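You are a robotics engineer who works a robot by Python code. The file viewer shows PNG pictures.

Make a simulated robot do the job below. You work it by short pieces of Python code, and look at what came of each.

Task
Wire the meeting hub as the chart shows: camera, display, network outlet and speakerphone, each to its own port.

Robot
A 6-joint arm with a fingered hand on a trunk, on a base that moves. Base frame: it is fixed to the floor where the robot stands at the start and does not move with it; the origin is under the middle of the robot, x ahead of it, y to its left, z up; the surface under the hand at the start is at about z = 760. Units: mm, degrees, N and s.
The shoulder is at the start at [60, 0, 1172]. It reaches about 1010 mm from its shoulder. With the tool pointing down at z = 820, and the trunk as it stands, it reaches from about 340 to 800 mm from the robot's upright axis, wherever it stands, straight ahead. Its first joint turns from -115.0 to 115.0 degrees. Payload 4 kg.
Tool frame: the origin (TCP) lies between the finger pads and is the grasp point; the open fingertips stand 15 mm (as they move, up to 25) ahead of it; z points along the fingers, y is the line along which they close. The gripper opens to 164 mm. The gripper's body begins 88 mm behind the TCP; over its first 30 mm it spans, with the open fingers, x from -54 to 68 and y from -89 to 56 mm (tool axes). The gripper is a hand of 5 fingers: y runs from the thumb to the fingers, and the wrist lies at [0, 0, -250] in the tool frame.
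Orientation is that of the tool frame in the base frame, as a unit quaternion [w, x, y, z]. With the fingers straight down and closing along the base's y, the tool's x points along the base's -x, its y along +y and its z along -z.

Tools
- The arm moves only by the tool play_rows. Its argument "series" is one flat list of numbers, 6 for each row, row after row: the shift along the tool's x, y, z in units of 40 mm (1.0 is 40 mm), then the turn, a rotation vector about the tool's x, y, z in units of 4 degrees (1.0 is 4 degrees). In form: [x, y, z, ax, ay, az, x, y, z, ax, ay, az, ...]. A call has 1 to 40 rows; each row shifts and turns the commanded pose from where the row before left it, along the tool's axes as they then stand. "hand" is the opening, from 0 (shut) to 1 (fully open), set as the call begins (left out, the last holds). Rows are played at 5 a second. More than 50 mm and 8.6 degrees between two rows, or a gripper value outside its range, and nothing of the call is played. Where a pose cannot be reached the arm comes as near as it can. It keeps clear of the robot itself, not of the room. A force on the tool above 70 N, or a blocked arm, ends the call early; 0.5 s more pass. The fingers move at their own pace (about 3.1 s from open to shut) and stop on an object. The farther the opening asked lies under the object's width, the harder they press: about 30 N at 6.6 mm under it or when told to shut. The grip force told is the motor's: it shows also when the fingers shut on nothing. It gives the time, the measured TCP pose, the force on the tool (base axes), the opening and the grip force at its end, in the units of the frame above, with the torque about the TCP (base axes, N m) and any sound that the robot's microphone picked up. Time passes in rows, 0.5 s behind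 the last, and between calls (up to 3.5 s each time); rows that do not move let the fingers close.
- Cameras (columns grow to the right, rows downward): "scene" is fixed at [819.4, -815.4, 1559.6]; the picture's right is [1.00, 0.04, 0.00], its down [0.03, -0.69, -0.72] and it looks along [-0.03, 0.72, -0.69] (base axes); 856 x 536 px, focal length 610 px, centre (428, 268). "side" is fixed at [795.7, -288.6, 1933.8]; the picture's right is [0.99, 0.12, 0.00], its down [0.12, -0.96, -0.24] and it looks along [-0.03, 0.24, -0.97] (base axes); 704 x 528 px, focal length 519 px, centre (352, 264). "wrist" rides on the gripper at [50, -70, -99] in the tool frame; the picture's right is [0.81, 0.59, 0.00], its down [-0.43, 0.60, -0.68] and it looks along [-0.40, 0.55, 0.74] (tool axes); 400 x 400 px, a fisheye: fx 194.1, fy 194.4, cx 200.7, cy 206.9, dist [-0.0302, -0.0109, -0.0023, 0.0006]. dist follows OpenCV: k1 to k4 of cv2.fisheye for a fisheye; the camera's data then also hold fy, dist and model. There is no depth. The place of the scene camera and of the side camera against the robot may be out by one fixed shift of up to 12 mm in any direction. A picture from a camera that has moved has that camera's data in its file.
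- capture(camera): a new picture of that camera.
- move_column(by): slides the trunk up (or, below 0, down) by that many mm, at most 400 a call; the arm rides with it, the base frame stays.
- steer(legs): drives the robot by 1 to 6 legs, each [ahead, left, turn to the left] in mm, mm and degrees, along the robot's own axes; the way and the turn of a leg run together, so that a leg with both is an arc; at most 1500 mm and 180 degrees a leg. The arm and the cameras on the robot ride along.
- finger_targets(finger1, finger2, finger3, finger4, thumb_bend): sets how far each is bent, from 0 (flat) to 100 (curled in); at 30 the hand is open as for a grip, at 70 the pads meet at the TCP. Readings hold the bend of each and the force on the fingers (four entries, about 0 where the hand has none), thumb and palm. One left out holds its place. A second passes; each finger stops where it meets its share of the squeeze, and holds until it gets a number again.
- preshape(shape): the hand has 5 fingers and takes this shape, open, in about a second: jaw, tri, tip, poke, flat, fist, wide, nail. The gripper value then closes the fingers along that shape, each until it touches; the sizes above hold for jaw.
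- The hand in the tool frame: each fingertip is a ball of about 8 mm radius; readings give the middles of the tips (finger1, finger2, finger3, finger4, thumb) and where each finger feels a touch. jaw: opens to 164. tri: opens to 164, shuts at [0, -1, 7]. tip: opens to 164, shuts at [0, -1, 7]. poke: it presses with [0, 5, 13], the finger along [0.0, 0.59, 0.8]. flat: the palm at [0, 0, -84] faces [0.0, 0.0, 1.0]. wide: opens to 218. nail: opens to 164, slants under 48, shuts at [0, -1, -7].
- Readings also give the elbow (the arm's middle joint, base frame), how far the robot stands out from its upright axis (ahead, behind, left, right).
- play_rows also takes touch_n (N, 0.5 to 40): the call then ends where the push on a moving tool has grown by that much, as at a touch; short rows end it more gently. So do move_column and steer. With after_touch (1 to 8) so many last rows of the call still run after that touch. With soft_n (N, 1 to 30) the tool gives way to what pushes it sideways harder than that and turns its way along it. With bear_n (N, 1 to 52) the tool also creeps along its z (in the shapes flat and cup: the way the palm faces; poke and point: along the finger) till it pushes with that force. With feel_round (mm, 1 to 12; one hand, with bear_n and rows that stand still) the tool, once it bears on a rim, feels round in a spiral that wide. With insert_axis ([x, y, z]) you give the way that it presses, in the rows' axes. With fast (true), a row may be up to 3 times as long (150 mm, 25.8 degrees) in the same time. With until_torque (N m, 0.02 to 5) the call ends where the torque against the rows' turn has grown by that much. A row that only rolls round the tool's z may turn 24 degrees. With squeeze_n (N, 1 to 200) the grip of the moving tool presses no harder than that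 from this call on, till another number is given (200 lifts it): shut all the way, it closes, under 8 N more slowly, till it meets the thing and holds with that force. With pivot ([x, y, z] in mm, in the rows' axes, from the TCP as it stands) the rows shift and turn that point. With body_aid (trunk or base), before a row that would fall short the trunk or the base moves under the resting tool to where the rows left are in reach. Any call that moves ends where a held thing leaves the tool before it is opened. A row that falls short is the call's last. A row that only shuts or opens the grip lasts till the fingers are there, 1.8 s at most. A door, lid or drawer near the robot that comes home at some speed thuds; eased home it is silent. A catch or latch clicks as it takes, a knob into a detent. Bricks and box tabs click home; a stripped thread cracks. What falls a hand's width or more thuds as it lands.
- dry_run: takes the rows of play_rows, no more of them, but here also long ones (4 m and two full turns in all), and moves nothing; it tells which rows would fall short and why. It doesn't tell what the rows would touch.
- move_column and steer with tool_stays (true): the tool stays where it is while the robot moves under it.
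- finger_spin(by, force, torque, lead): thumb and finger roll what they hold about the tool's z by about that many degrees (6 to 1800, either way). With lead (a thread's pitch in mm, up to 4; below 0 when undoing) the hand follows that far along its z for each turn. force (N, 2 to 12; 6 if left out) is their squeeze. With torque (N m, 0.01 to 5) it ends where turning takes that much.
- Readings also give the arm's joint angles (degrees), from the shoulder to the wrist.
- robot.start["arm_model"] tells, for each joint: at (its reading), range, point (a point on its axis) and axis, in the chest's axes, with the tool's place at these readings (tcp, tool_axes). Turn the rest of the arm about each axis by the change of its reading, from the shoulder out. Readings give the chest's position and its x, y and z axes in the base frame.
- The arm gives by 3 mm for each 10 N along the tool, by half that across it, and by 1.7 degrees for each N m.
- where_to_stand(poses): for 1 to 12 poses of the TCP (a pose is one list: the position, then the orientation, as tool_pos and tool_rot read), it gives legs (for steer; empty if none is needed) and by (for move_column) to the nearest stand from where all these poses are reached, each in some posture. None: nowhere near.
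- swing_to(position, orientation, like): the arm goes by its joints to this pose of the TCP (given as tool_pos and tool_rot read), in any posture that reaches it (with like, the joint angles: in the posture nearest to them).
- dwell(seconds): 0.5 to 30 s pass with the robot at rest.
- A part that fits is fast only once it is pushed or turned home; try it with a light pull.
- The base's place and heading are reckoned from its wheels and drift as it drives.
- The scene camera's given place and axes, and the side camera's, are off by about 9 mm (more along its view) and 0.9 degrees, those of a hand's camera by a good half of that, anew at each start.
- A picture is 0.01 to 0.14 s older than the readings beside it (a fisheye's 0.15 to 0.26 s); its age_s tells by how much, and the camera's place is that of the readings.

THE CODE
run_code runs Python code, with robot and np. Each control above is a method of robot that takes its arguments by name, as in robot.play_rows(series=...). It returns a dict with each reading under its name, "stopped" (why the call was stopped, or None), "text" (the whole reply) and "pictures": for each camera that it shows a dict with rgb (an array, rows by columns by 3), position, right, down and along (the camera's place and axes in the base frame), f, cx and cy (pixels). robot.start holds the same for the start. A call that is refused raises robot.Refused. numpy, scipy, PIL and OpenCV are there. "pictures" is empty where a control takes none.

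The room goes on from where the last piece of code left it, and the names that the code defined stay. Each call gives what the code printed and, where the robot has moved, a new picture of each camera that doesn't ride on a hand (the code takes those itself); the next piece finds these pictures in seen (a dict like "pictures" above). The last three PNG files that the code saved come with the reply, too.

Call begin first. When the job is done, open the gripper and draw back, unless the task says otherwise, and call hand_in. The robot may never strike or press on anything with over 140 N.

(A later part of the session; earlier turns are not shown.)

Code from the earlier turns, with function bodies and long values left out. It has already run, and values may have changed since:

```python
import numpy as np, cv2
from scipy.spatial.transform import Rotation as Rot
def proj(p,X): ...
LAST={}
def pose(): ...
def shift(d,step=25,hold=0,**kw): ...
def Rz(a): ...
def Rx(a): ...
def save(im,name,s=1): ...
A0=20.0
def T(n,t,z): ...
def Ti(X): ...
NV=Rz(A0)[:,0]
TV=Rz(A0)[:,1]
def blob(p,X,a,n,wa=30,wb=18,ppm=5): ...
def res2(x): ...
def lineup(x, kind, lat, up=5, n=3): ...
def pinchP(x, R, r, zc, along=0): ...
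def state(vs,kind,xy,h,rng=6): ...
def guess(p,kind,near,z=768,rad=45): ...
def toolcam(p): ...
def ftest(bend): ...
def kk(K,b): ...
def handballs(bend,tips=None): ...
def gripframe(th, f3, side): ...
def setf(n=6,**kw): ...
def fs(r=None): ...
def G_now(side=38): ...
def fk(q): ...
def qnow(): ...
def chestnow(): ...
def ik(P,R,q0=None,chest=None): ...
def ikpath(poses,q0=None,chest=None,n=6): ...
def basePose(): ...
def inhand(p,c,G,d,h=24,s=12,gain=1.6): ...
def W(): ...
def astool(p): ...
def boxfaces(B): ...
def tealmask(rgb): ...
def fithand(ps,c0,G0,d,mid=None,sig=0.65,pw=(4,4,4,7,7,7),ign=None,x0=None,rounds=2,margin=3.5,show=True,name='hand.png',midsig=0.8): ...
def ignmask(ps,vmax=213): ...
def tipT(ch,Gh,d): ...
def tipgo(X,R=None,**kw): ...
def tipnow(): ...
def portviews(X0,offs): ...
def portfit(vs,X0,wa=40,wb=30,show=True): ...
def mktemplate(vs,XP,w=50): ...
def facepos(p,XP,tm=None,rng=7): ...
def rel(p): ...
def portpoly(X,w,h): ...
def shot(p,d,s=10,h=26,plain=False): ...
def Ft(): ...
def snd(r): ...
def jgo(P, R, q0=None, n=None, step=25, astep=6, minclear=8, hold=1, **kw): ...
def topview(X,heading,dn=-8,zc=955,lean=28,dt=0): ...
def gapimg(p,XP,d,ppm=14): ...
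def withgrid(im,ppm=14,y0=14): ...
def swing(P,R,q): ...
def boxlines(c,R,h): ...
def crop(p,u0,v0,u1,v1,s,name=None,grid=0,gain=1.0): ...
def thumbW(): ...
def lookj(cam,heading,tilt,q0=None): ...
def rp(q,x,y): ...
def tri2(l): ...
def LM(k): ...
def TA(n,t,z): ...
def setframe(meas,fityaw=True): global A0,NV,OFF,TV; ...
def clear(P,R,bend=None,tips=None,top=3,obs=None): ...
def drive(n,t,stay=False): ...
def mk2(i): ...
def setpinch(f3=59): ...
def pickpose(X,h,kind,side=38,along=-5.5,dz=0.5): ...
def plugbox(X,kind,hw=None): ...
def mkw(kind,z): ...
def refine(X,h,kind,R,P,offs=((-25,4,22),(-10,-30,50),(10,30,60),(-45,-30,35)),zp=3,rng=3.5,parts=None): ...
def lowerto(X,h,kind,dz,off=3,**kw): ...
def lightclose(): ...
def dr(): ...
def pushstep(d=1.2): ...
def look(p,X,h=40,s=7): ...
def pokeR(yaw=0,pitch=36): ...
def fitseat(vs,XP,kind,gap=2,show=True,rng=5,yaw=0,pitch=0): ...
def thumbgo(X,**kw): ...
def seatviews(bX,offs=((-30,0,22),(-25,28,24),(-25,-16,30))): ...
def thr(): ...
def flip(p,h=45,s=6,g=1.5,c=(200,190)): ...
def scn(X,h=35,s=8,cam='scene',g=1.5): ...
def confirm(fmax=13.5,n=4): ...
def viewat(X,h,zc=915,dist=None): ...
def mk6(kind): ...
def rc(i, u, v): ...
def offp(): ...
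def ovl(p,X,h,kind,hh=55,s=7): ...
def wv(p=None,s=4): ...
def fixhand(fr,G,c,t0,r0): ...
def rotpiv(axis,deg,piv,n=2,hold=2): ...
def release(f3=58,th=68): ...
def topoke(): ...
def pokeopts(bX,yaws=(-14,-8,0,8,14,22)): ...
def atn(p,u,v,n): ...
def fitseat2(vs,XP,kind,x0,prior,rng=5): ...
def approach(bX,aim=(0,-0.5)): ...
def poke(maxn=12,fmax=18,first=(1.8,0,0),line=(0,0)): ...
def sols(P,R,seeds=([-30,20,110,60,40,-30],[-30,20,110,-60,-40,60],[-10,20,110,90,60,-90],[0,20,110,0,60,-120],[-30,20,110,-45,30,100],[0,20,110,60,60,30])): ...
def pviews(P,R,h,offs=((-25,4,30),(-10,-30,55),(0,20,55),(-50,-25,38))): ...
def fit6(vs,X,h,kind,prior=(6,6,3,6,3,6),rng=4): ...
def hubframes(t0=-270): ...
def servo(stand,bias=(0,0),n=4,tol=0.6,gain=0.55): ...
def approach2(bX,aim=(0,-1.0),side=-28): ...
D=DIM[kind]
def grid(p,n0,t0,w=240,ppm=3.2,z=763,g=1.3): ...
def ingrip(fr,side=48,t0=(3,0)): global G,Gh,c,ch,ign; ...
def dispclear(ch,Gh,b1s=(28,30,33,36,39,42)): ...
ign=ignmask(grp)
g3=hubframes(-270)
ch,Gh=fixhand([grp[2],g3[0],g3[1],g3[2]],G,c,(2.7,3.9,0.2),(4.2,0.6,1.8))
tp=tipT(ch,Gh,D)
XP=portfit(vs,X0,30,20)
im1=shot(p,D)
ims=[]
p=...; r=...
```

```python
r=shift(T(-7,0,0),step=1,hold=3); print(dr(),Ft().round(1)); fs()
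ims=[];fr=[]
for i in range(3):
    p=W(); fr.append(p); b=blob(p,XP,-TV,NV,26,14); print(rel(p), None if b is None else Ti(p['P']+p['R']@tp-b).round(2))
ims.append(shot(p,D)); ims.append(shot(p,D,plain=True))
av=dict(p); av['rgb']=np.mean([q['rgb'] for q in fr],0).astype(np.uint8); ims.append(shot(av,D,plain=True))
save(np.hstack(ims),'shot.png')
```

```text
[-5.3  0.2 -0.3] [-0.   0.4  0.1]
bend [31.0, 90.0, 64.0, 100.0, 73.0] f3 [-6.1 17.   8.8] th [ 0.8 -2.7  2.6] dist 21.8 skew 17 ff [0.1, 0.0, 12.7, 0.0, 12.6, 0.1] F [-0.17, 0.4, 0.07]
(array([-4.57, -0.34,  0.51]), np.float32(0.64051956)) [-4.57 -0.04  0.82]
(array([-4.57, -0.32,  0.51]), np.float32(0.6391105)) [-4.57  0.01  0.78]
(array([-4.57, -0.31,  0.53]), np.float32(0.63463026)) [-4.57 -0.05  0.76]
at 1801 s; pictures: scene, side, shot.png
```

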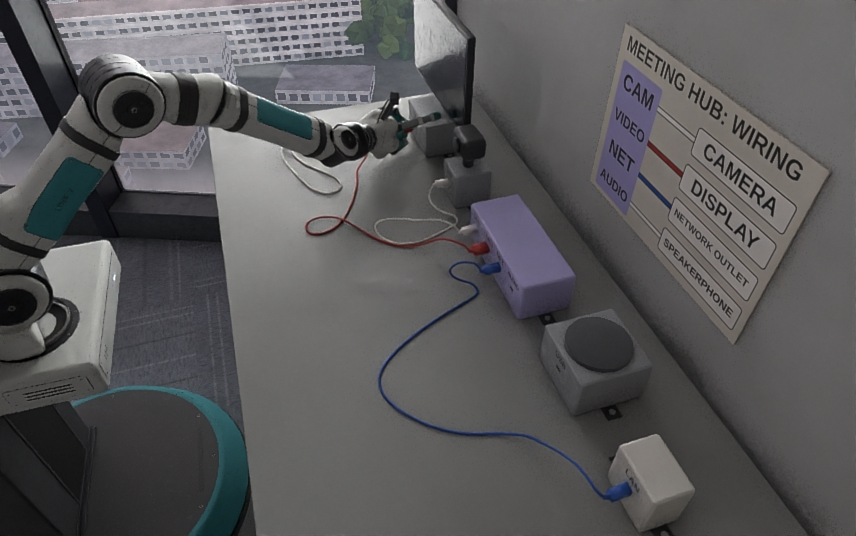

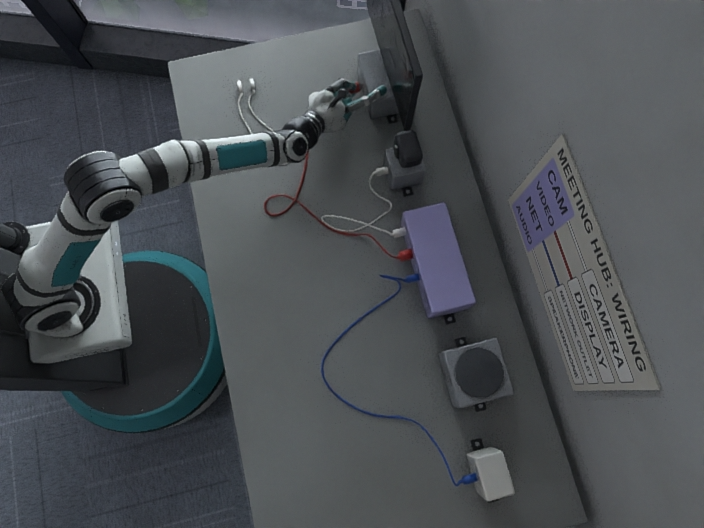

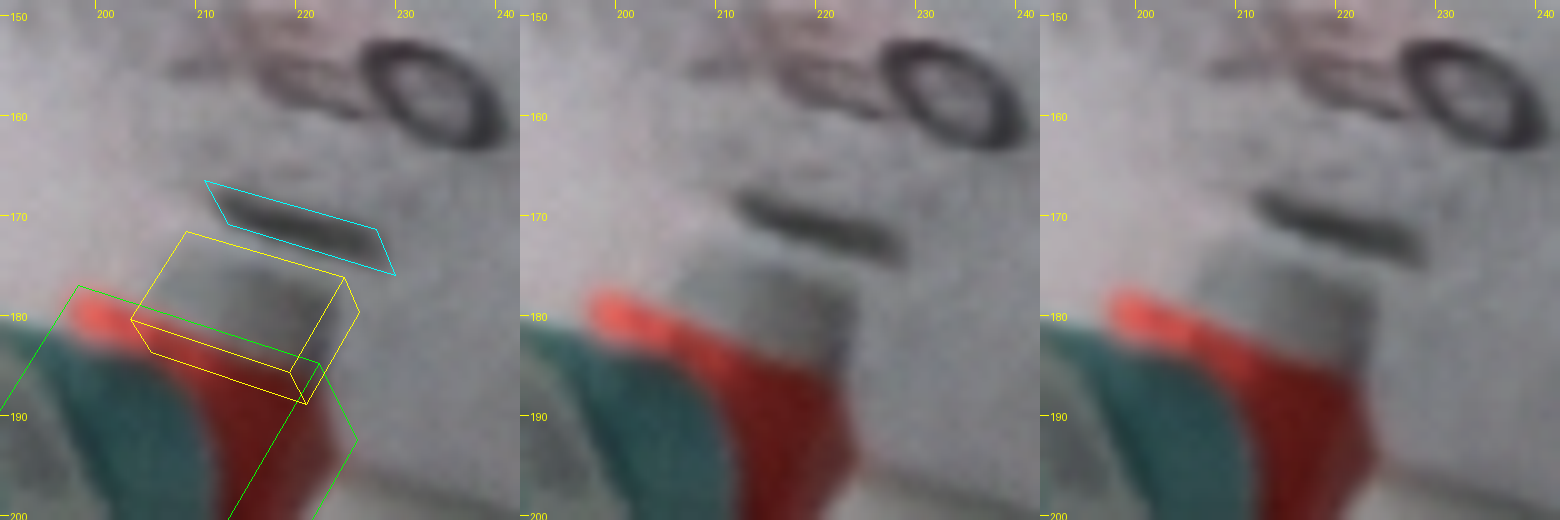

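```python
def gray(p): return p['rgb'].astype(np.float32).mean(2)
REF=gray(av)
def track(p,box=(227,152,242,165),rng=9,ref=None):
    ref=REF if ref is None else ref
    x0,y0,x1,y1=box; k=8
    a=cv2.resize(ref[y0:y1,x0:x1],None,fx=k,fy=k,interpolation=cv2.INTER_CUBIC); b=cv2.resize(gray(p)[y0-rng:y1+rng,x0-rng:x1+rng],None,fx=k,fy=k,interpolation=cv2.INTER_CUBIC)
    m=cv2.matchTemplate(b,a,cv2.TM_CCOEFF_NORMED); _,s,_,l=cv2.minMaxLoc(m); return np.array(l)/k-rng,round(s,2)
def redtrack(p):
    f=lambda q:(q['rgb'][...,0].astype(np.float32)-q['rgb'][...,1])/(q['rgb'].astype(np.float32).sum(2)+30)
    x0,y0,x1,y1=(195,174,227,200); k=8; rng=4
    a=cv2.resize(f(av)[y0:y1,x0:x1],None,fx=k,fy=k,interpolation=cv2.INTER_CUBIC); b=cv2.resize(f(p)[y0-rng:y1+rng,x0-rng:x1+rng],None,fx=k,fy=k,interpolation=cv2.INTER_CUBIC)
    m=cv2.matchTemplate(b,a,cv2.TM_CCOEFF_NORMED); _,s,_,l=cv2.minMaxLoc(m); return np.array(l)/k-rng,round(s,2)
c,G=G_now(side=48)
ch5,Gh5,xh=fithand(fr,ch,Gh,D,mid=c,ign=ign,pw=(2,2,0.5,1.5,1.5,4)); print(Gh.T@(ch5-ch),np.degrees(Rot.from_matrix(Gh.T@Gh5).as_rotvec()))
print('old tip px',proj(p,p['P']+p['R']@tp),'new',proj(p,p['P']+p['R']@tipT(ch5,Gh5,D)),'slit',proj(p,b))
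for d in (NV,TV,np.array([0,0,1.])): print(proj(p,b-d)-proj(p,b))
print(redtrack(g3[0]))
```

```text
x [-0.74  0.4  -0.94  1.56  0.06  2.41] sd [0.18 0.22 0.38 0.58 0.64 0.36] cost 434.8 809
[-0.74  0.4  -0.94] [1.56 0.06 2.41]
old tip px [217.73 175.59] new [216.14 176.64] slit [220.81 171.46]
[-0.62  1.02]
[1.11 0.33]
[0.36 0.76]
(array([ 0., -1.]), 0.98)
at 1801 s; pictures: hand.png
```

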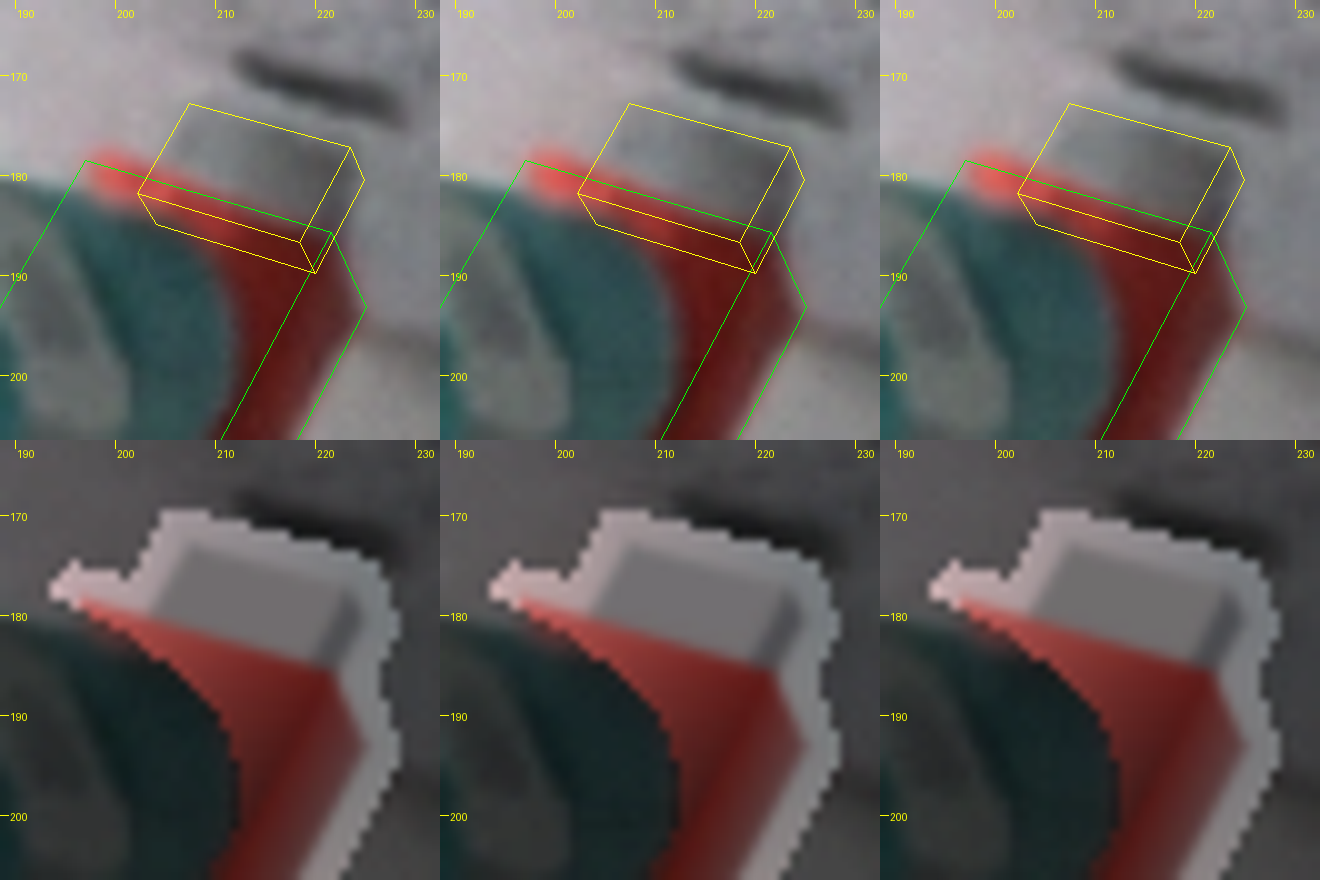

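```python
slit0=np.array([220.5,171.4]); tip0=np.array([216.15,176.65]); JJ=np.array([[1.11,.36],[.33,.76]])
def offs_at_contact(p):
    d,s=track(p); e,s2=redtrack(p)
    slit=slit0+d+np.array([-0.4,0.4]); tip=tip0+e
    return np.linalg.solve(JJ,tip-slit).round(2),d,s,e
Xt=pose()[0]+pose()[1]@tipT(ch5,Gh5,D)
ch,Gh=ch5,Gh5@Rx(-0.7); tp=tipT(ch,Gh,D); Ri=Rz(A0)@Gh.T
tipgo(Xt+T(0,-1.2,0.7),step=1,astep=1,hold=3,check=False); print(dr(),track(W()))
r=shift(T(10,0,0),step=.5,touch_n=1.5,hold=3); p=W(); print(r['stopped'],dr(),Ft().round(1),offs_at_contact(p))
ims=[shot(p,D,plain=True)]
r,p,F=pushstep(0.8); print(offs_at_contact(p)); ims.append(shot(p,D,plain=True))
save(np.hstack(ims),'shot.png')
```

```text
[-6.   0.1 -0.5] (array([-0.38, -0.25]), 0.95)
stopped in row 12: the force on the tool changed by as much as was asked; the commanded pose now lies on the row's line, as far along as the tool got [-1.9 -0.4  0.4] [-0.4 -0.1  0.4] (array([-1.09,  1.43]), array([-3.25,  4.25]), 0.92, array([0.  , 0.12]))
[-2.3 -1.5 -1.4] [-2.3  0.6  0.1] [0.0, 0.0, 12.9, 0.0, 13.1, 0.0] [-6.1 17.   8.8] [ 0.8 -2.7  2.6] []
(array([0.42, 0.94]), array([-4.88,  4.  ]), 0.91, array([-0.12,  0.  ]))
at 1806 s; pictures: scene, side, shot.png
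```

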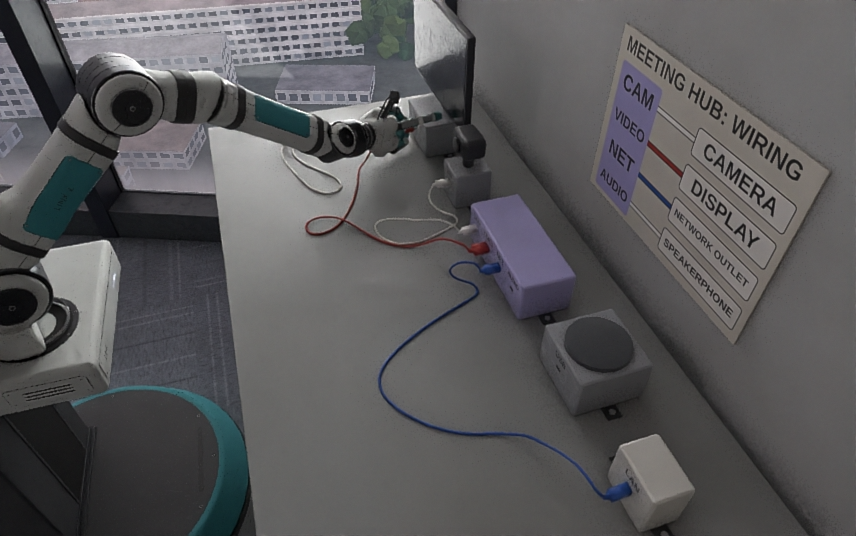

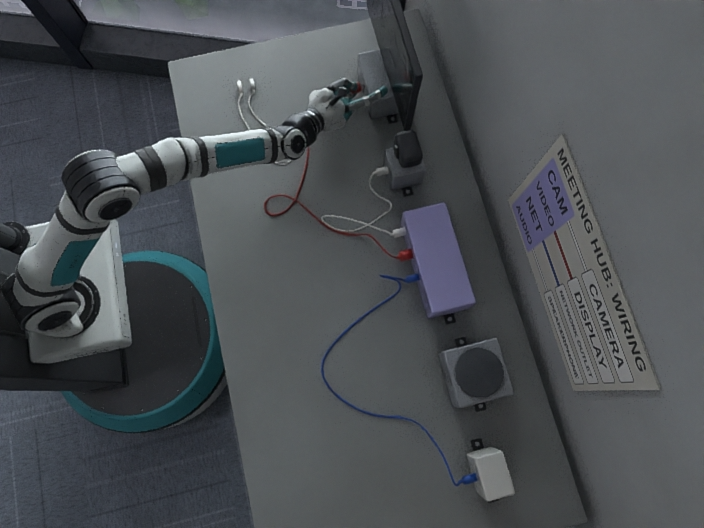

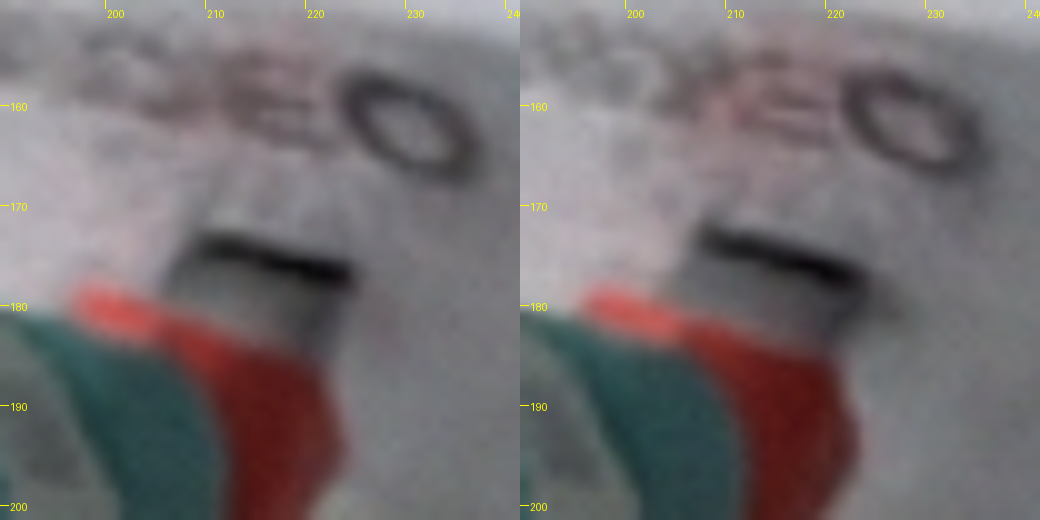

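```python
ims=[]
for i in range(6):
    o,d,s,e=offs_at_contact(p); F=Ft()
    dn=np.clip((3.0+F[0])*0.4,-1,1.0)
    r=shift(T(dn,*np.clip(o*0.7,-0.8,0.8)),step=.6,hold=3); p=W(); print(dr(),Ft().round(1),offs_at_contact(p),snd(r)); ims.append(shot(p,D,plain=True,s=6))
    if offs_at_contact(p)[0][1]<-1.6: break
save(np.hstack(ims),'shot.png')
```

```text
[-2.2 -0.9 -0.8] [-3.  -0.5  0.1] (array([-0.31,  0.76]), array([-3.88,  4.75]), 0.91, array([0.  , 0.38])) []
[-2.9  0.8  1. ] [-4.1 -0.1 -0.8] (array([ 0.65, -0.48]), array([-4.5,  5.5]), 0.89, array([0. , 0.5])) []
[-3.   0.8  0.9] [-2.9 -0.5  0. ] (array([ 0.45, -0.56]), array([-4.38,  5.38]), 0.9, array([-0.12,  0.25])) []
[-3.   1.1  0.7] [-3.  -0.6  0. ] (array([-0. , -0.2]), array([-3.88,  5.38]), 0.9, array([0.  , 0.38])) []
[-1.  -1.   0.1] [-3.4 -1.   0.5] (array([-0.59,  0.22]), array([-3.38,  5.25]), 0.9, array([0.  , 0.38])) []
[-1.  -1.   0.1] [-3.6 -0.8  0.1] (array([-0.59,  0.22]), array([-3.38,  5.25]), 0.91, array([0.  , 0.38])) []
at 1812 s; pictures: scene, side, shot.png
```

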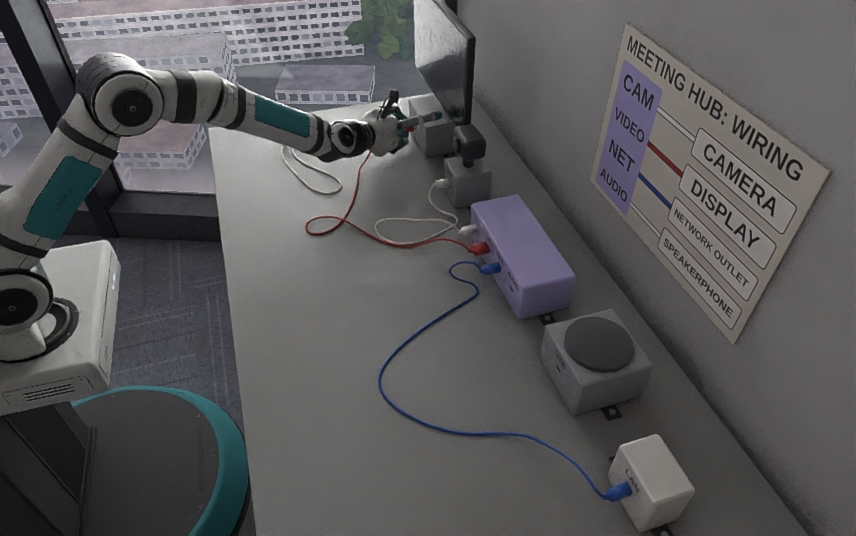

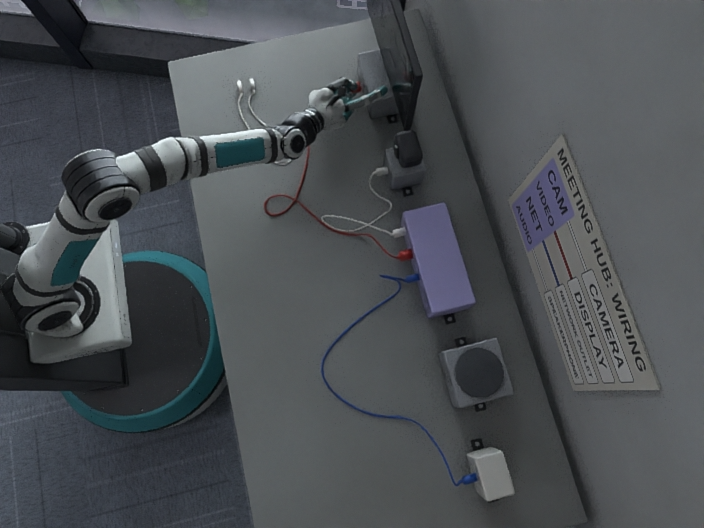

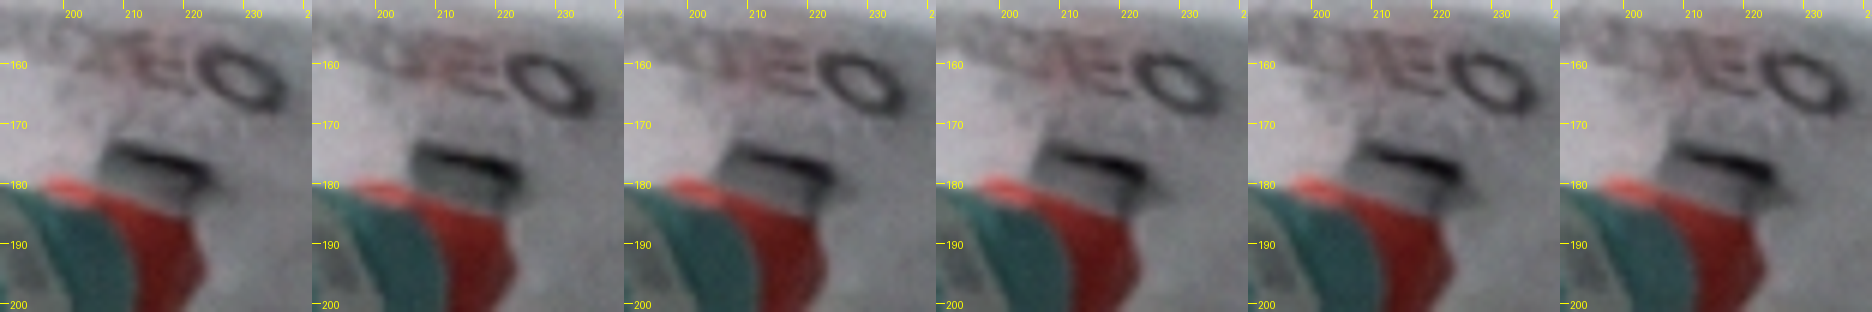

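```python
ims=[]
for i in range(6):
    r,p,F=pushstep(1.0); print('    ',offs_at_contact(p)); ims.append(shot(p,D,plain=True,s=6))
    if snd(r) or F[0]<-9: break
save(np.hstack(ims),'shot.png')
```

```text
[-1.  -1.   0.1] [-3.9 -1.   0.1] [0.0, 0.0, 13.3, 0.1, 13.4, 0.1] [-7.  16.2  8.8] [ 0.8 -2.7  2.6] []
     (array([-0.46,  0.17]), array([-3.5 ,  5.25]), 0.9, array([0.  , 0.38]))
[-0.5 -0.2  1.5] [-7.8 -1.1  0.5] [0.0, 0.1, 13.4, 0.0, 13.3, 0.0] [-7.6 16.6  9.5] [ 0.8 -2.7  2.6] []
     (array([ 0.18, -0.77]), array([-3.88,  6.12]), 0.85, array([0.  , 0.75]))
[ 0.1 -0.3  1.7] [-11.1  -1.    1.1] [0.1, 0.1, 13.6, 0.0, 13.6, 0.0] [-7.6 16.6  9.5] [ 0.  -1.7  2.8] []
     (array([ 0.63, -1.46]), array([-4.12,  6.88]), 0.88, array([0.  , 1.12]))
at 1816 s; pictures: scene, side, shot.png
```

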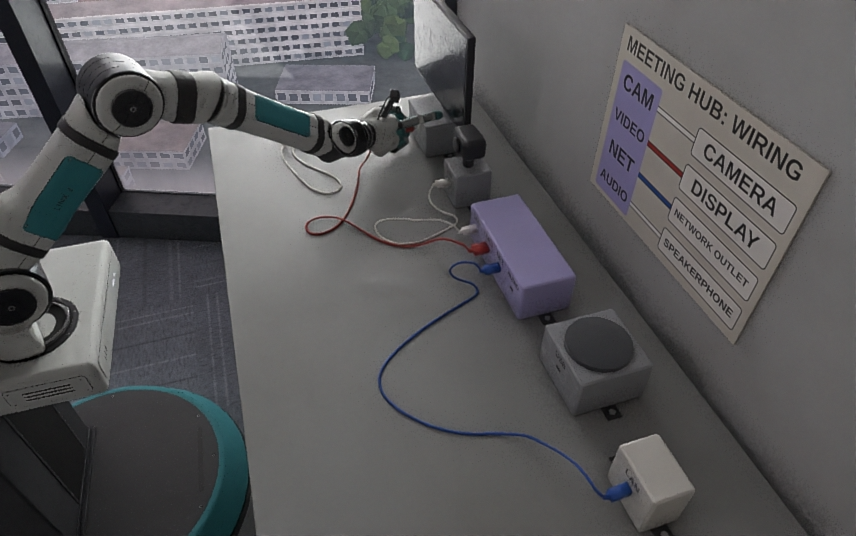

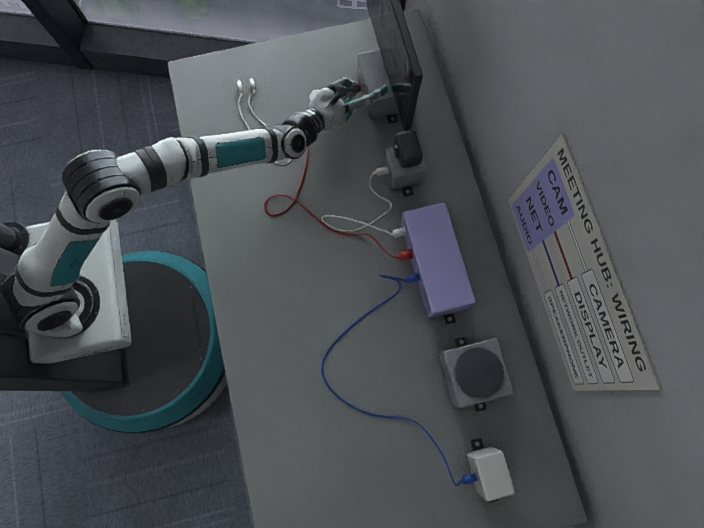

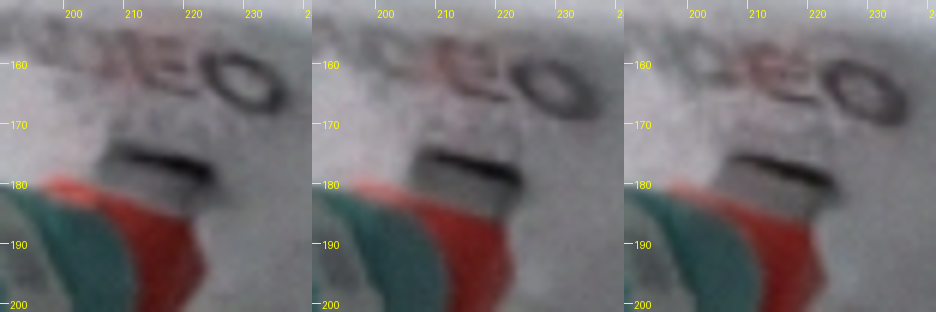

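```python
r=shift(T(-2.2,0,0),step=.7,hold=3); p=W(); print(dr(),Ft().round(1),offs_at_contact(p)[0])
ims=[]
def probe(d,n):
    for i in range(n):
        F=Ft(); dn=np.clip((4.0+F[0])*0.3,-1,1.0)
        r=shift(T(dn,*d),step=.7,hold=3); p=W(); o=offs_at_contact(p); print(d,dr(),Ft().round(1),'off',o[0],o[3],snd(r))
        if np.abs(Ft()[1:]).max()>3.5: break
    ims.append(shot(p,D,plain=True,s=6)); return i+1
k=probe((0,1.0),4); probe((0,-1.0),k); k=probe((0,-1.0),3); probe((0,1.0),k)
save(np.hstack(ims),'shot.png')
```

```text
[-0.8  0.1  1.9] [-3.7 -0.1 -0.3] [ 0.1  -1.56]
(0, 1.0) [-0.7  0.4  2. ] [-2.7 -0.8 -0.6] off [ 0.17 -1.42] [0.   0.75] []
(0, 1.0) [0.  0.4 1.7] [-5.  -1.2 -0.8] off [ 0.67 -2.63] [0.12 1.  ] []
(0, 1.0) [-0.3 -1.3  3.2] [-2.8 -0.4 -0.2] off [ 1.67 -5.36] [0.12 0.62] []
(0, 1.0) [-0.2  0.5  3.7] [-2.4 -1.5 -0.8] off [ 1.49 -4.79] [0.25 1.  ] []
(0, -1.0) [-0.2  0.6  3.7] [-2.8 -0.9 -0.9] off [ 1.55 -4.98] [0.25 0.88] []
(0, -1.0) [0.4 0.3 3.6] [-3.2 -1.3  0.4] off [ 0.96 -4.56] [0.25 1.  ] []
(0, -1.0) [-0.7  0.6  3.9] [-3.4 -1.5  1.2] off [ 0.63 -4.58] [0.25 0.88] []
(0, -1.0) [ 1.9 -0.   3.5] [-5.1 -1.3  1.4] off [ 1.62 -4.85] [0.38 1.  ] []
(0, -1.0) [0.3 1.6 2.9] [-3.4 -0.6  1.6] off [ 1.35 -5.06] [0.38 0.75] []
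(0, -1.0) [0.7 1.3 2.4] [-4.8 -0.   2.2] off [ 2.27 -5.46] [0.38 0.75] []
(0, -1.0) [ 0.8 -0.5  1. ] [-4.   0.1  2. ] off [ 2.16 -4.42] [0.38 0.75] []
(0, 1.0) [ 0.8 -0.7  1.1] [-2.6  0.   1.6] off [ 2.41 -4.86] [0.38 0.75] []
(0, 1.0) [ 0.8 -0.7  1.1] [-2.7 -0.1  1.7] off [ 2.28 -4.81] [0.38 0.75] []
(0, 1.0) [1.1 1.  2. ] [-5.7 -0.5  0.8] off [ 3.13 -5.34] [0.62 1.12] []
at 1832 s; pictures: scene, side, shot.png
```

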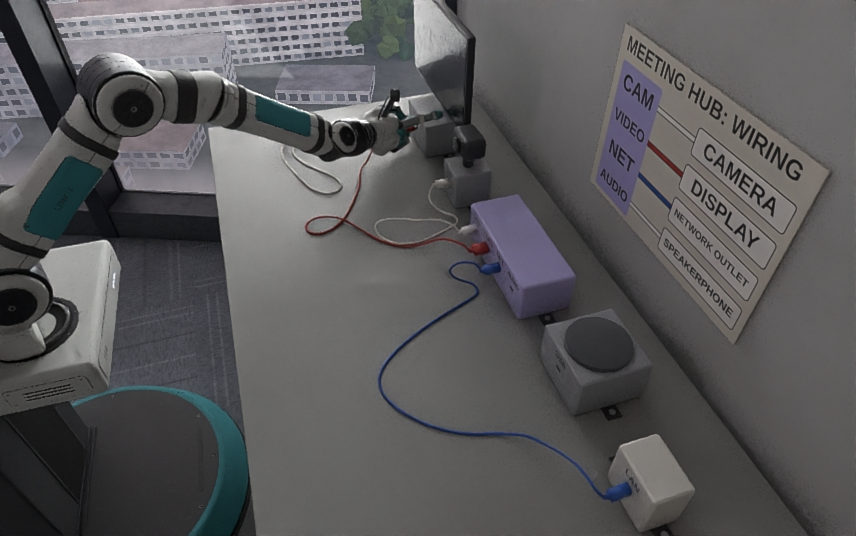

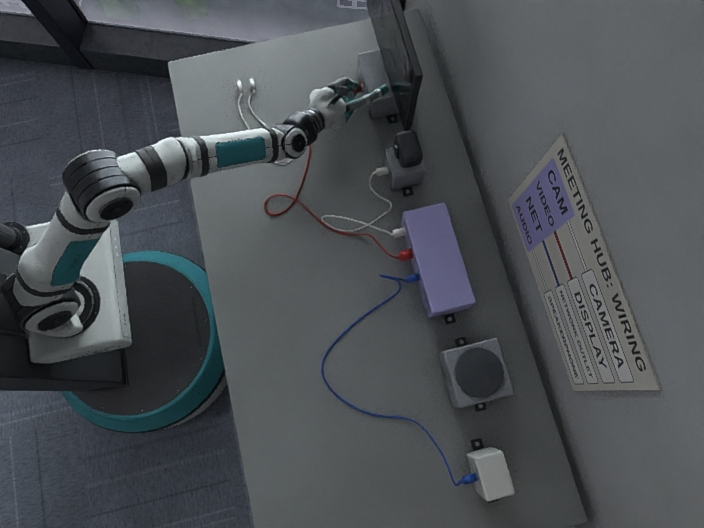

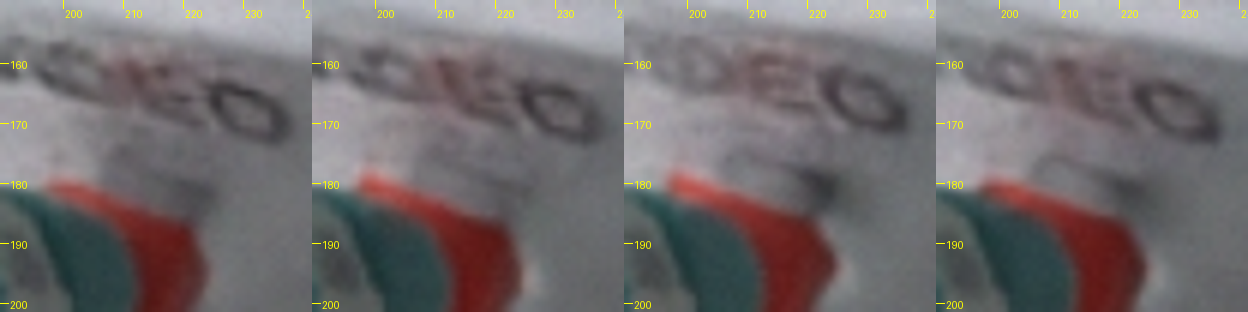

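```python
ims=[]
for i in range(8):
    r,p,F=pushstep(1.0); o=offs_at_contact(p); print('    ',o); ims.append(shot(p,D,plain=True,s=5))
    if snd(r) or F[0]<-11 or LAST['finger forces'][0]>1: break
save(np.hstack(ims),'shot.png')
```

```text
[1.1 0.6 2.3] [-5.2 -0.2  0.4] [0.0, 0.0, 12.9, 0.0, 13.3, 0.0] [-5.4 17.2  8.4] [-0.6 -2.   3.3] []
     (array([ 3.71, -5.76]), array([-5.5,  9. ]), 0.64, array([0.5, 1. ]))
[1.3 0.9 2.5] [-6.5 -1.1  0.4] [0.0, 0.1, 13.1, 0.0, 13.4, 0.0] [-5.4 17.2  8.4] [-0.6 -2.   3.3] []
     (array([ 3.46, -5.32]), array([-5.38,  9.  ]), 0.54, array([0.5 , 1.25]))
[ 1.8 -0.7  2.2] [-7.8 -0.6  0.8] [0.0, 0.0, 13.4, 0.0, 14.0, 0.0] [-5.4 17.2  8.4] [-0.6 -2.   3.3] []
     (array([-11.68,   1.42]), array([9., 9.]), 0.4, array([0.5 , 1.38]))
[ 2.2 -0.7  2.1] [-8.4 -0.9  0.6] [0.0, 0.0, 13.6, 0.0, 14.3, 0.0] [-5.4 17.2  8.4] [-0.6 -2.   3.3] []
     (array([-12.17,   3.28]), array([8.88, 7.88]), 0.4, array([0.5, 1.5]))
[ 2.4 -1.   3.4] [-8.7 -0.2  0.2] [0.0, 0.0, 13.5, 0.0, 13.7, 0.0] [-7.2 16.5  8.8] [-0.6 -2.   3.3] []
     (array([ 0.65, -3.61]), array([-3.12,  8.88]), 0.4, array([0.25, 1.5 ]))
[ 5.1 -0.3  1.5] [-10.2  -1.2   0.6] [0.0, 0.0, 13.6, 0.1, 14.2, 0.0] [-7.2 16.5  8.8] [ 0.6 -1.8  1.9] []
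     (array([ 1.51, -3.81]), array([-3.88,  9.  ]), 0.38, array([0.38, 1.75]))
[ 4.8 -1.2  3. ] [-11.6  -0.9   0.5] [0.1, 0.0, 13.6, 0.1, 13.8, 0.1] [-7.1 16.2  9.5] [ 0.6 -1.8  1.9] []
     (array([ 7.02, -5.88]), array([-9.,  9.]), 0.27, array([0.62, 2.  ]))
at 1840 s; pictures: scene, side, shot.png
```

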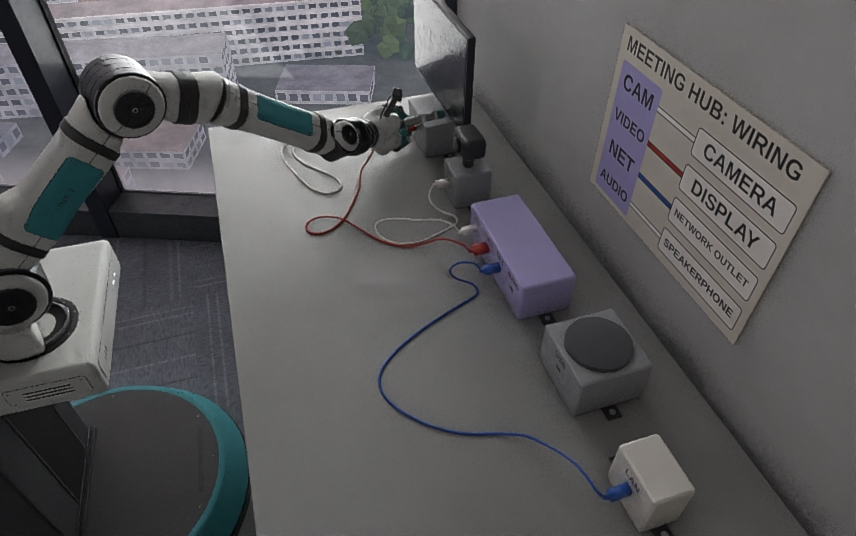

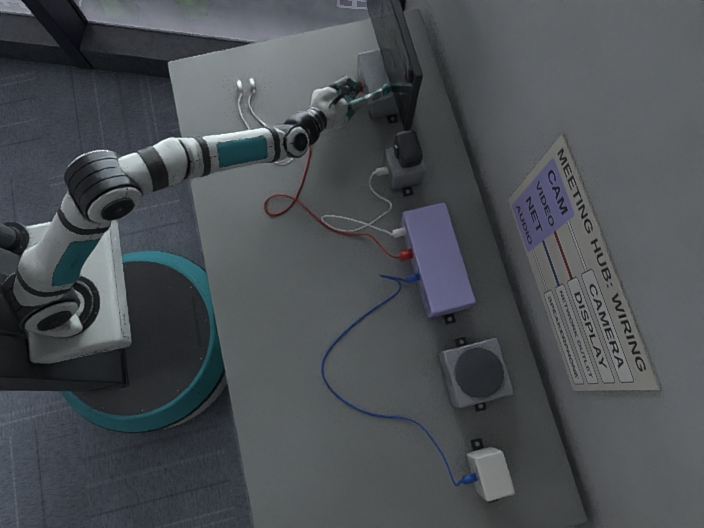

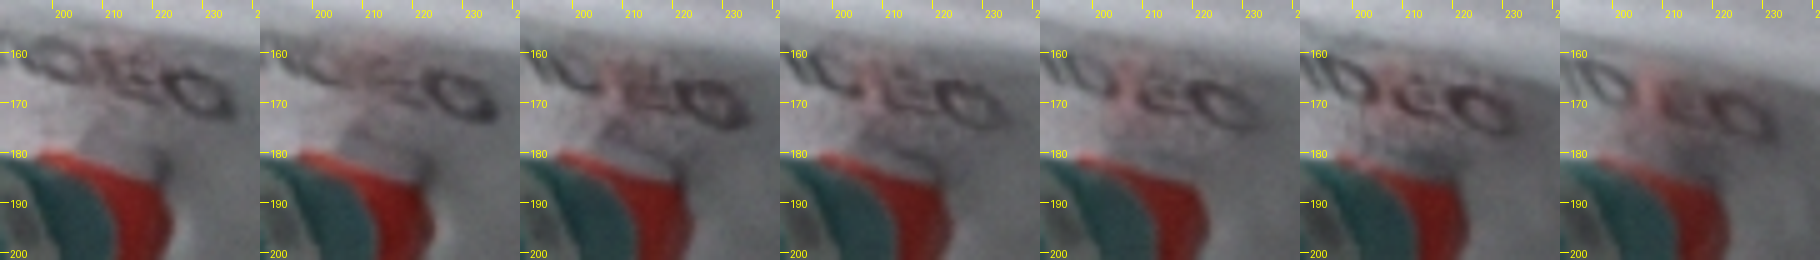

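```python
ims=[]
for i in range(6):
    r,p,F=pushstep(1.0); print('    ',redtrack(p)); ims.append(shot(p,D,plain=True,s=6))
    if snd(r) or F[0]<-15 or LAST['finger forces'][0]>1 or redtrack(p)[0][1]>3.6: break
save(np.hstack(ims),'shot.png'); print(r['text'][:600])
```

```text
[6.6 1.1 2.7] [-9.4 -1.2  0.5] [0.0, 0.0, 13.3, 0.1, 14.2, 0.0] [-7.1 16.2  9.5] [ 0.6 -1.8  1.9] []
     (array([0.62, 1.75]), 0.94)
[ 8.1 -1.6  3.1] [-9.3 -0.3  0.3] [0.0, 0.0, 13.3, 0.0, 13.4, 0.0] [-7.1 16.2  9.5] [ 0.6 -1.8  1.9] ['heard: snap']
     (array([0.5 , 1.38]), 0.94)
time_s: 1842.3
tool_pos: [719.5, 446.5, 815.8]
tool_rot: [-0.535, 0.804, -0.123, 0.23]
ft_force: [-8.3, -3.3, -0.4]
mean force: [-8.58, -3.58, 0.33]
wrist_torque: [-0.06, 0.07, 0.03]
grip_width: 72.6
gripper_force: 12.9
shape: fingers
bend: [31.0, 90.0, 64.0, 100.0, 73.0]
finger forces: [0.0, 0.0, 13.3, 0.0, 13.4, 0.0]
fingertips: [[83.7, -26.7, 7.6], [-9.4, -13.1, -29.5], [-7.1, 16.2, 9.5], [21.7, 6.7, -53.0], [0.6, -1.8, 1.9]]
touch: [-, -, [-5.2, 13.3, 7.5], -, [-2.7, 1.8, 6.2]]
joint angles: [-21.6, 42.8, 0.0, 83.6, 135.2, 23.1, 22.2]
elbow: [330.2, 15.5, 1106.8]
joints allow a turn about
at 1842 s; pictures: scene, side, shot.png
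```

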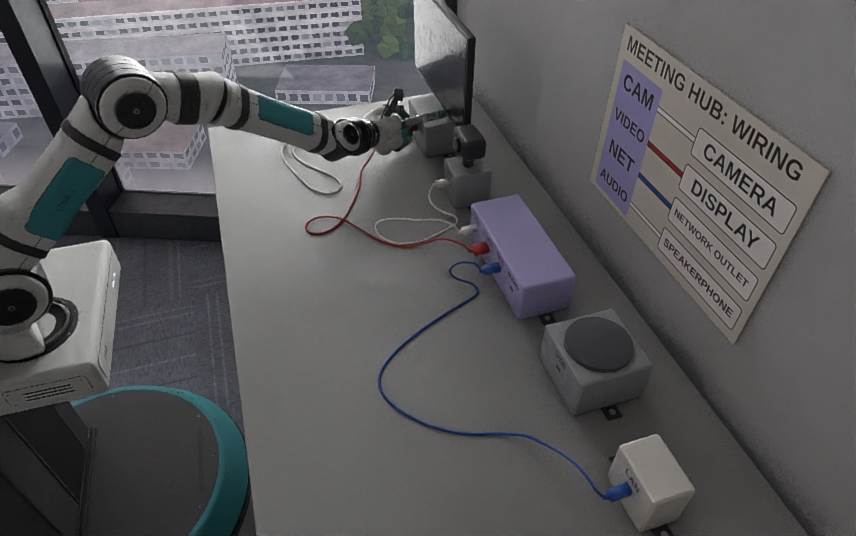

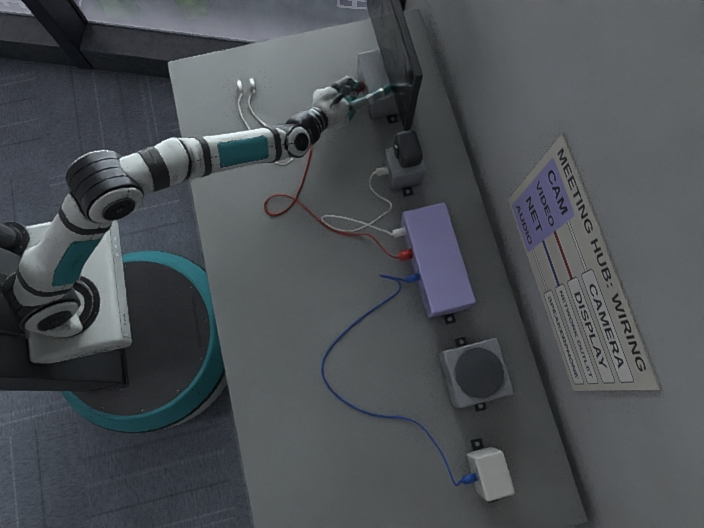

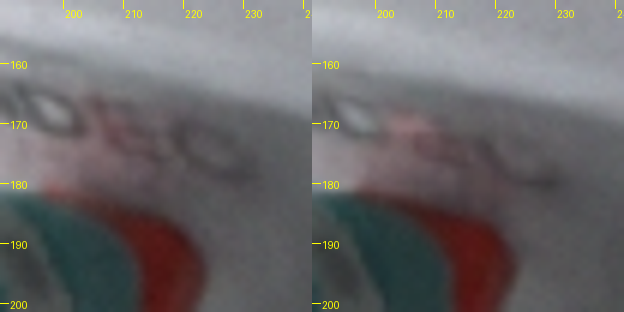

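```python
for i in range(3):
    r,p,F=pushstep(0.9); print('    ',redtrack(p))
    if F[0]<-13 or LAST['finger forces'][0]>1: break
release(59,68)
print(dr(),Ft().round(1),LAST['finger forces'])
save(np.hstack([shot(p,D,plain=True),cv2.resize(W()['rgb'],(520,520))]),'shot.png')
P,R=pose()
for o in [(0,0,0),(-6,-14,0.5),(-12,-28,1),(-40,-34,4),(-70,-34,10)]: print(o,clear(P+T(*o),R,top=3))
```

```text
[ 7.8 -1.5  2.2] [-9.6 -0.4  0.9] [0.0, 0.1, 13.3, 0.0, 14.3, 0.0] [-7.1 16.2  9.5] [ 0.6 -1.8  1.9] []
     (array([0.62, 1.5 ]), 0.94)
[ 8.1 -1.4  2.4] [-10.9  -0.   -0.2] [0.0, 0.0, 13.6, 0.1, 13.4, 0.1] [-7.1 16.2  9.5] [ 0.6 -1.8  1.9] []
     (array([0.5 , 1.62]), 0.92)
[ 8.3 -1.   2.3] [-11.5   0.1  -0.2] [0.2, 0.0, 13.5, 0.0, 13.3, 0.1] [-7.1 16.2  9.5] [ 0.6 -1.8  1.9] []
     (array([0.5 , 1.88]), 0.91)
[ 8.2 -1.3  2.1] [-9.4  1.3  0.6]
[ 8.1 -1.2  2.1] [-7.3 -0.8  0.5]
[ 7.9 -1.3  2.1] [-4.3  0.7 -0.9]
bend [31.0, 90.0, 63.0, 100.0, 73.0] f3 [-8.2 17.   9.4] th [ 0.6 -1.8  1.9] dist 22.1 skew 20 ff [0.1, 0.0, 8.6, 0.0, 7.9, 0.0] F [-4.09, -0.81, -1.04]
[('mon', 'f1tip', 0.2), ('table', 'f3prox', 6.0)]
bend [31.0, 89.0, 59.0, 100.0, 69.0] f3 [-12.1  24.4  11. ] th [ -0.4 -10.3   5.6] dist 37.0 skew 8 ff [1.0, 0.1, 0.1, 0.0, 0.1, 0.0] F [-1.06, 0.0, -0.74]
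bend [31.0, 89.0, 59.0, 100.0, 69.0] f3 [-12.1  24.4  11. ] th [ -0.4 -10.3   5.6] dist 37.0 skew 8 ff [0.9, 0.1, 0.1, 0.0, 0.1, 0.1] F [-0.44, -0.17, -0.82]
[ 8.6 -1.1  2.6] [-0.5 -0.  -0.8] [0.9, 0.1, 0.1, 0.0, 0.1, 0.1]
(0, 0, 0) [('mon', 'f1tip', -0.2), ('table', 'f3prox', 4.8), ('table', 'f3mid', 4.8)]
(-6, -14, 0.5) [('mon', 'f1tip', 2.9), ('table', 'f3prox', 5.3), ('table', 'f3mid', 5.3)]
(-12, -28, 1) [('table', 'f3prox', 5.8), ('table', 'f3mid', 5.8), ('mon', 'f1tip', 7.8)]
(-40, -34, 4) [('table', 'f3prox', 8.8), ('table', 'f3mid', 8.8), ('table', 'f3tip', 13.9)]
(-70, -34, 10) [('table', 'f3prox', 14.8), ('table', 'f3mid', 14.8), ('table', 'f3tip', 19.9)]
at 1852 s; pictures: scene, side, shot.png
```

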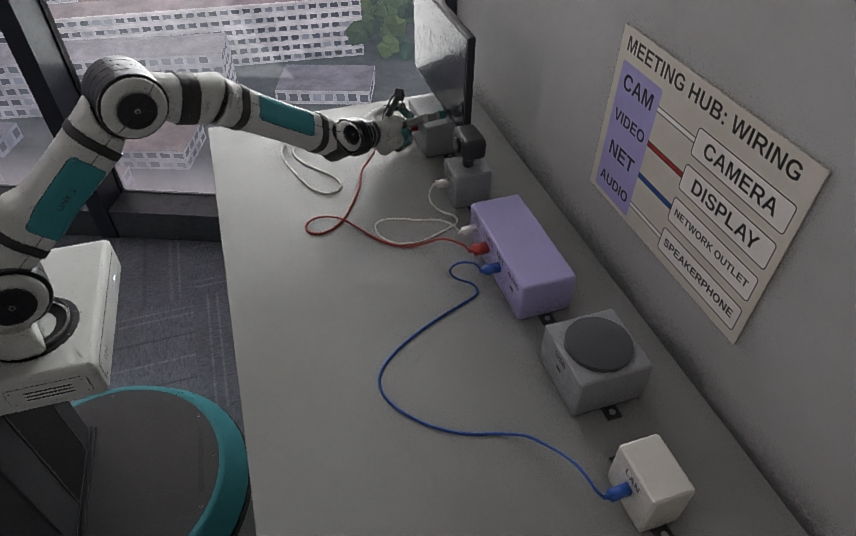

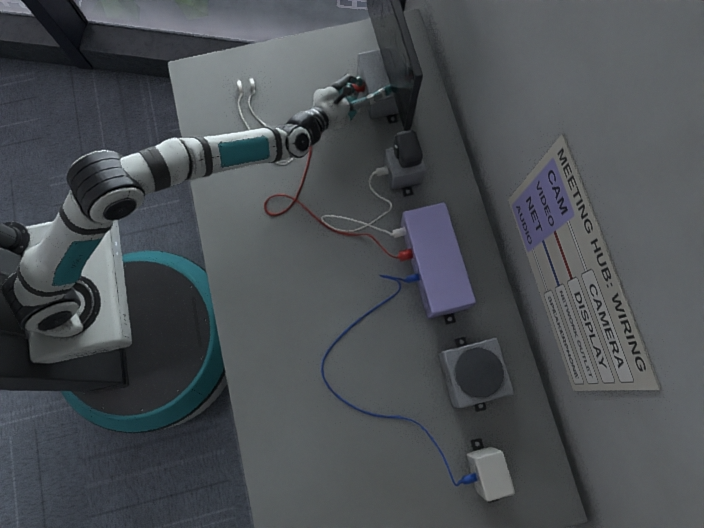

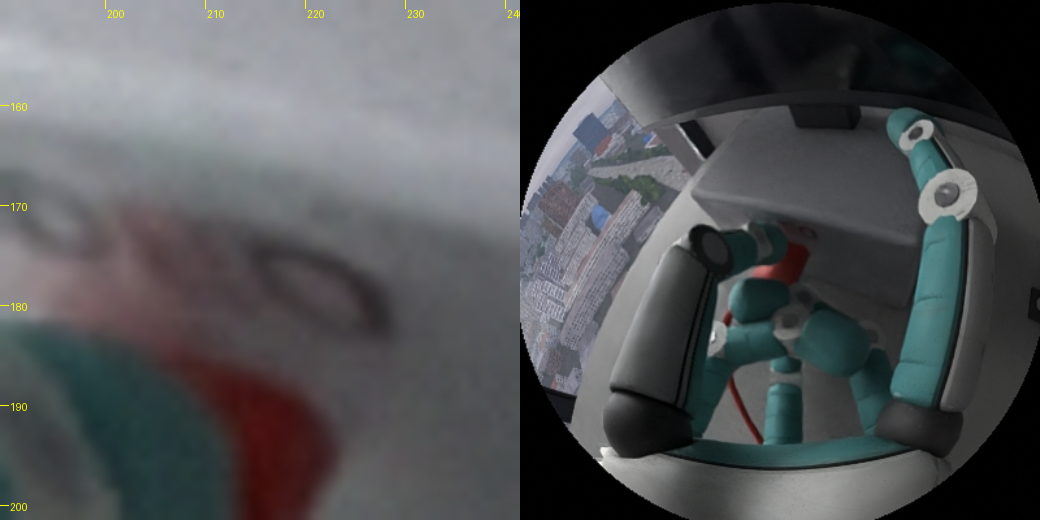

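```python
r=shift(T(-12,-28,0.5),step=3,touch_n=2.5,hold=1); print(r['stopped'],Ft().round(1),LAST['finger forces'],snd(r))
ims=[W()['rgb']]
if not r['stopped']:
    r=shift(T(-30,-6,3),step=3,touch_n=2.5,hold=2); print(r['stopped'],Ft().round(1),LAST['finger forces'],snd(r)); ims.append(W()['rgb'])
save(cv2.resize(np.hstack(ims),None,fx=1.6,fy=1.6),'w.png')
```

```text
None [ 0.3 -0.4  0.6] [0.0, 0.1, 0.0, 0.0, 0.0, 0.0] []
None [ 0.2 -0.2  0.2] [0.0, 0.1, 0.0, 0.0, 0.0, 0.0] []
at 1857 s; pictures: scene, side, w.png
```

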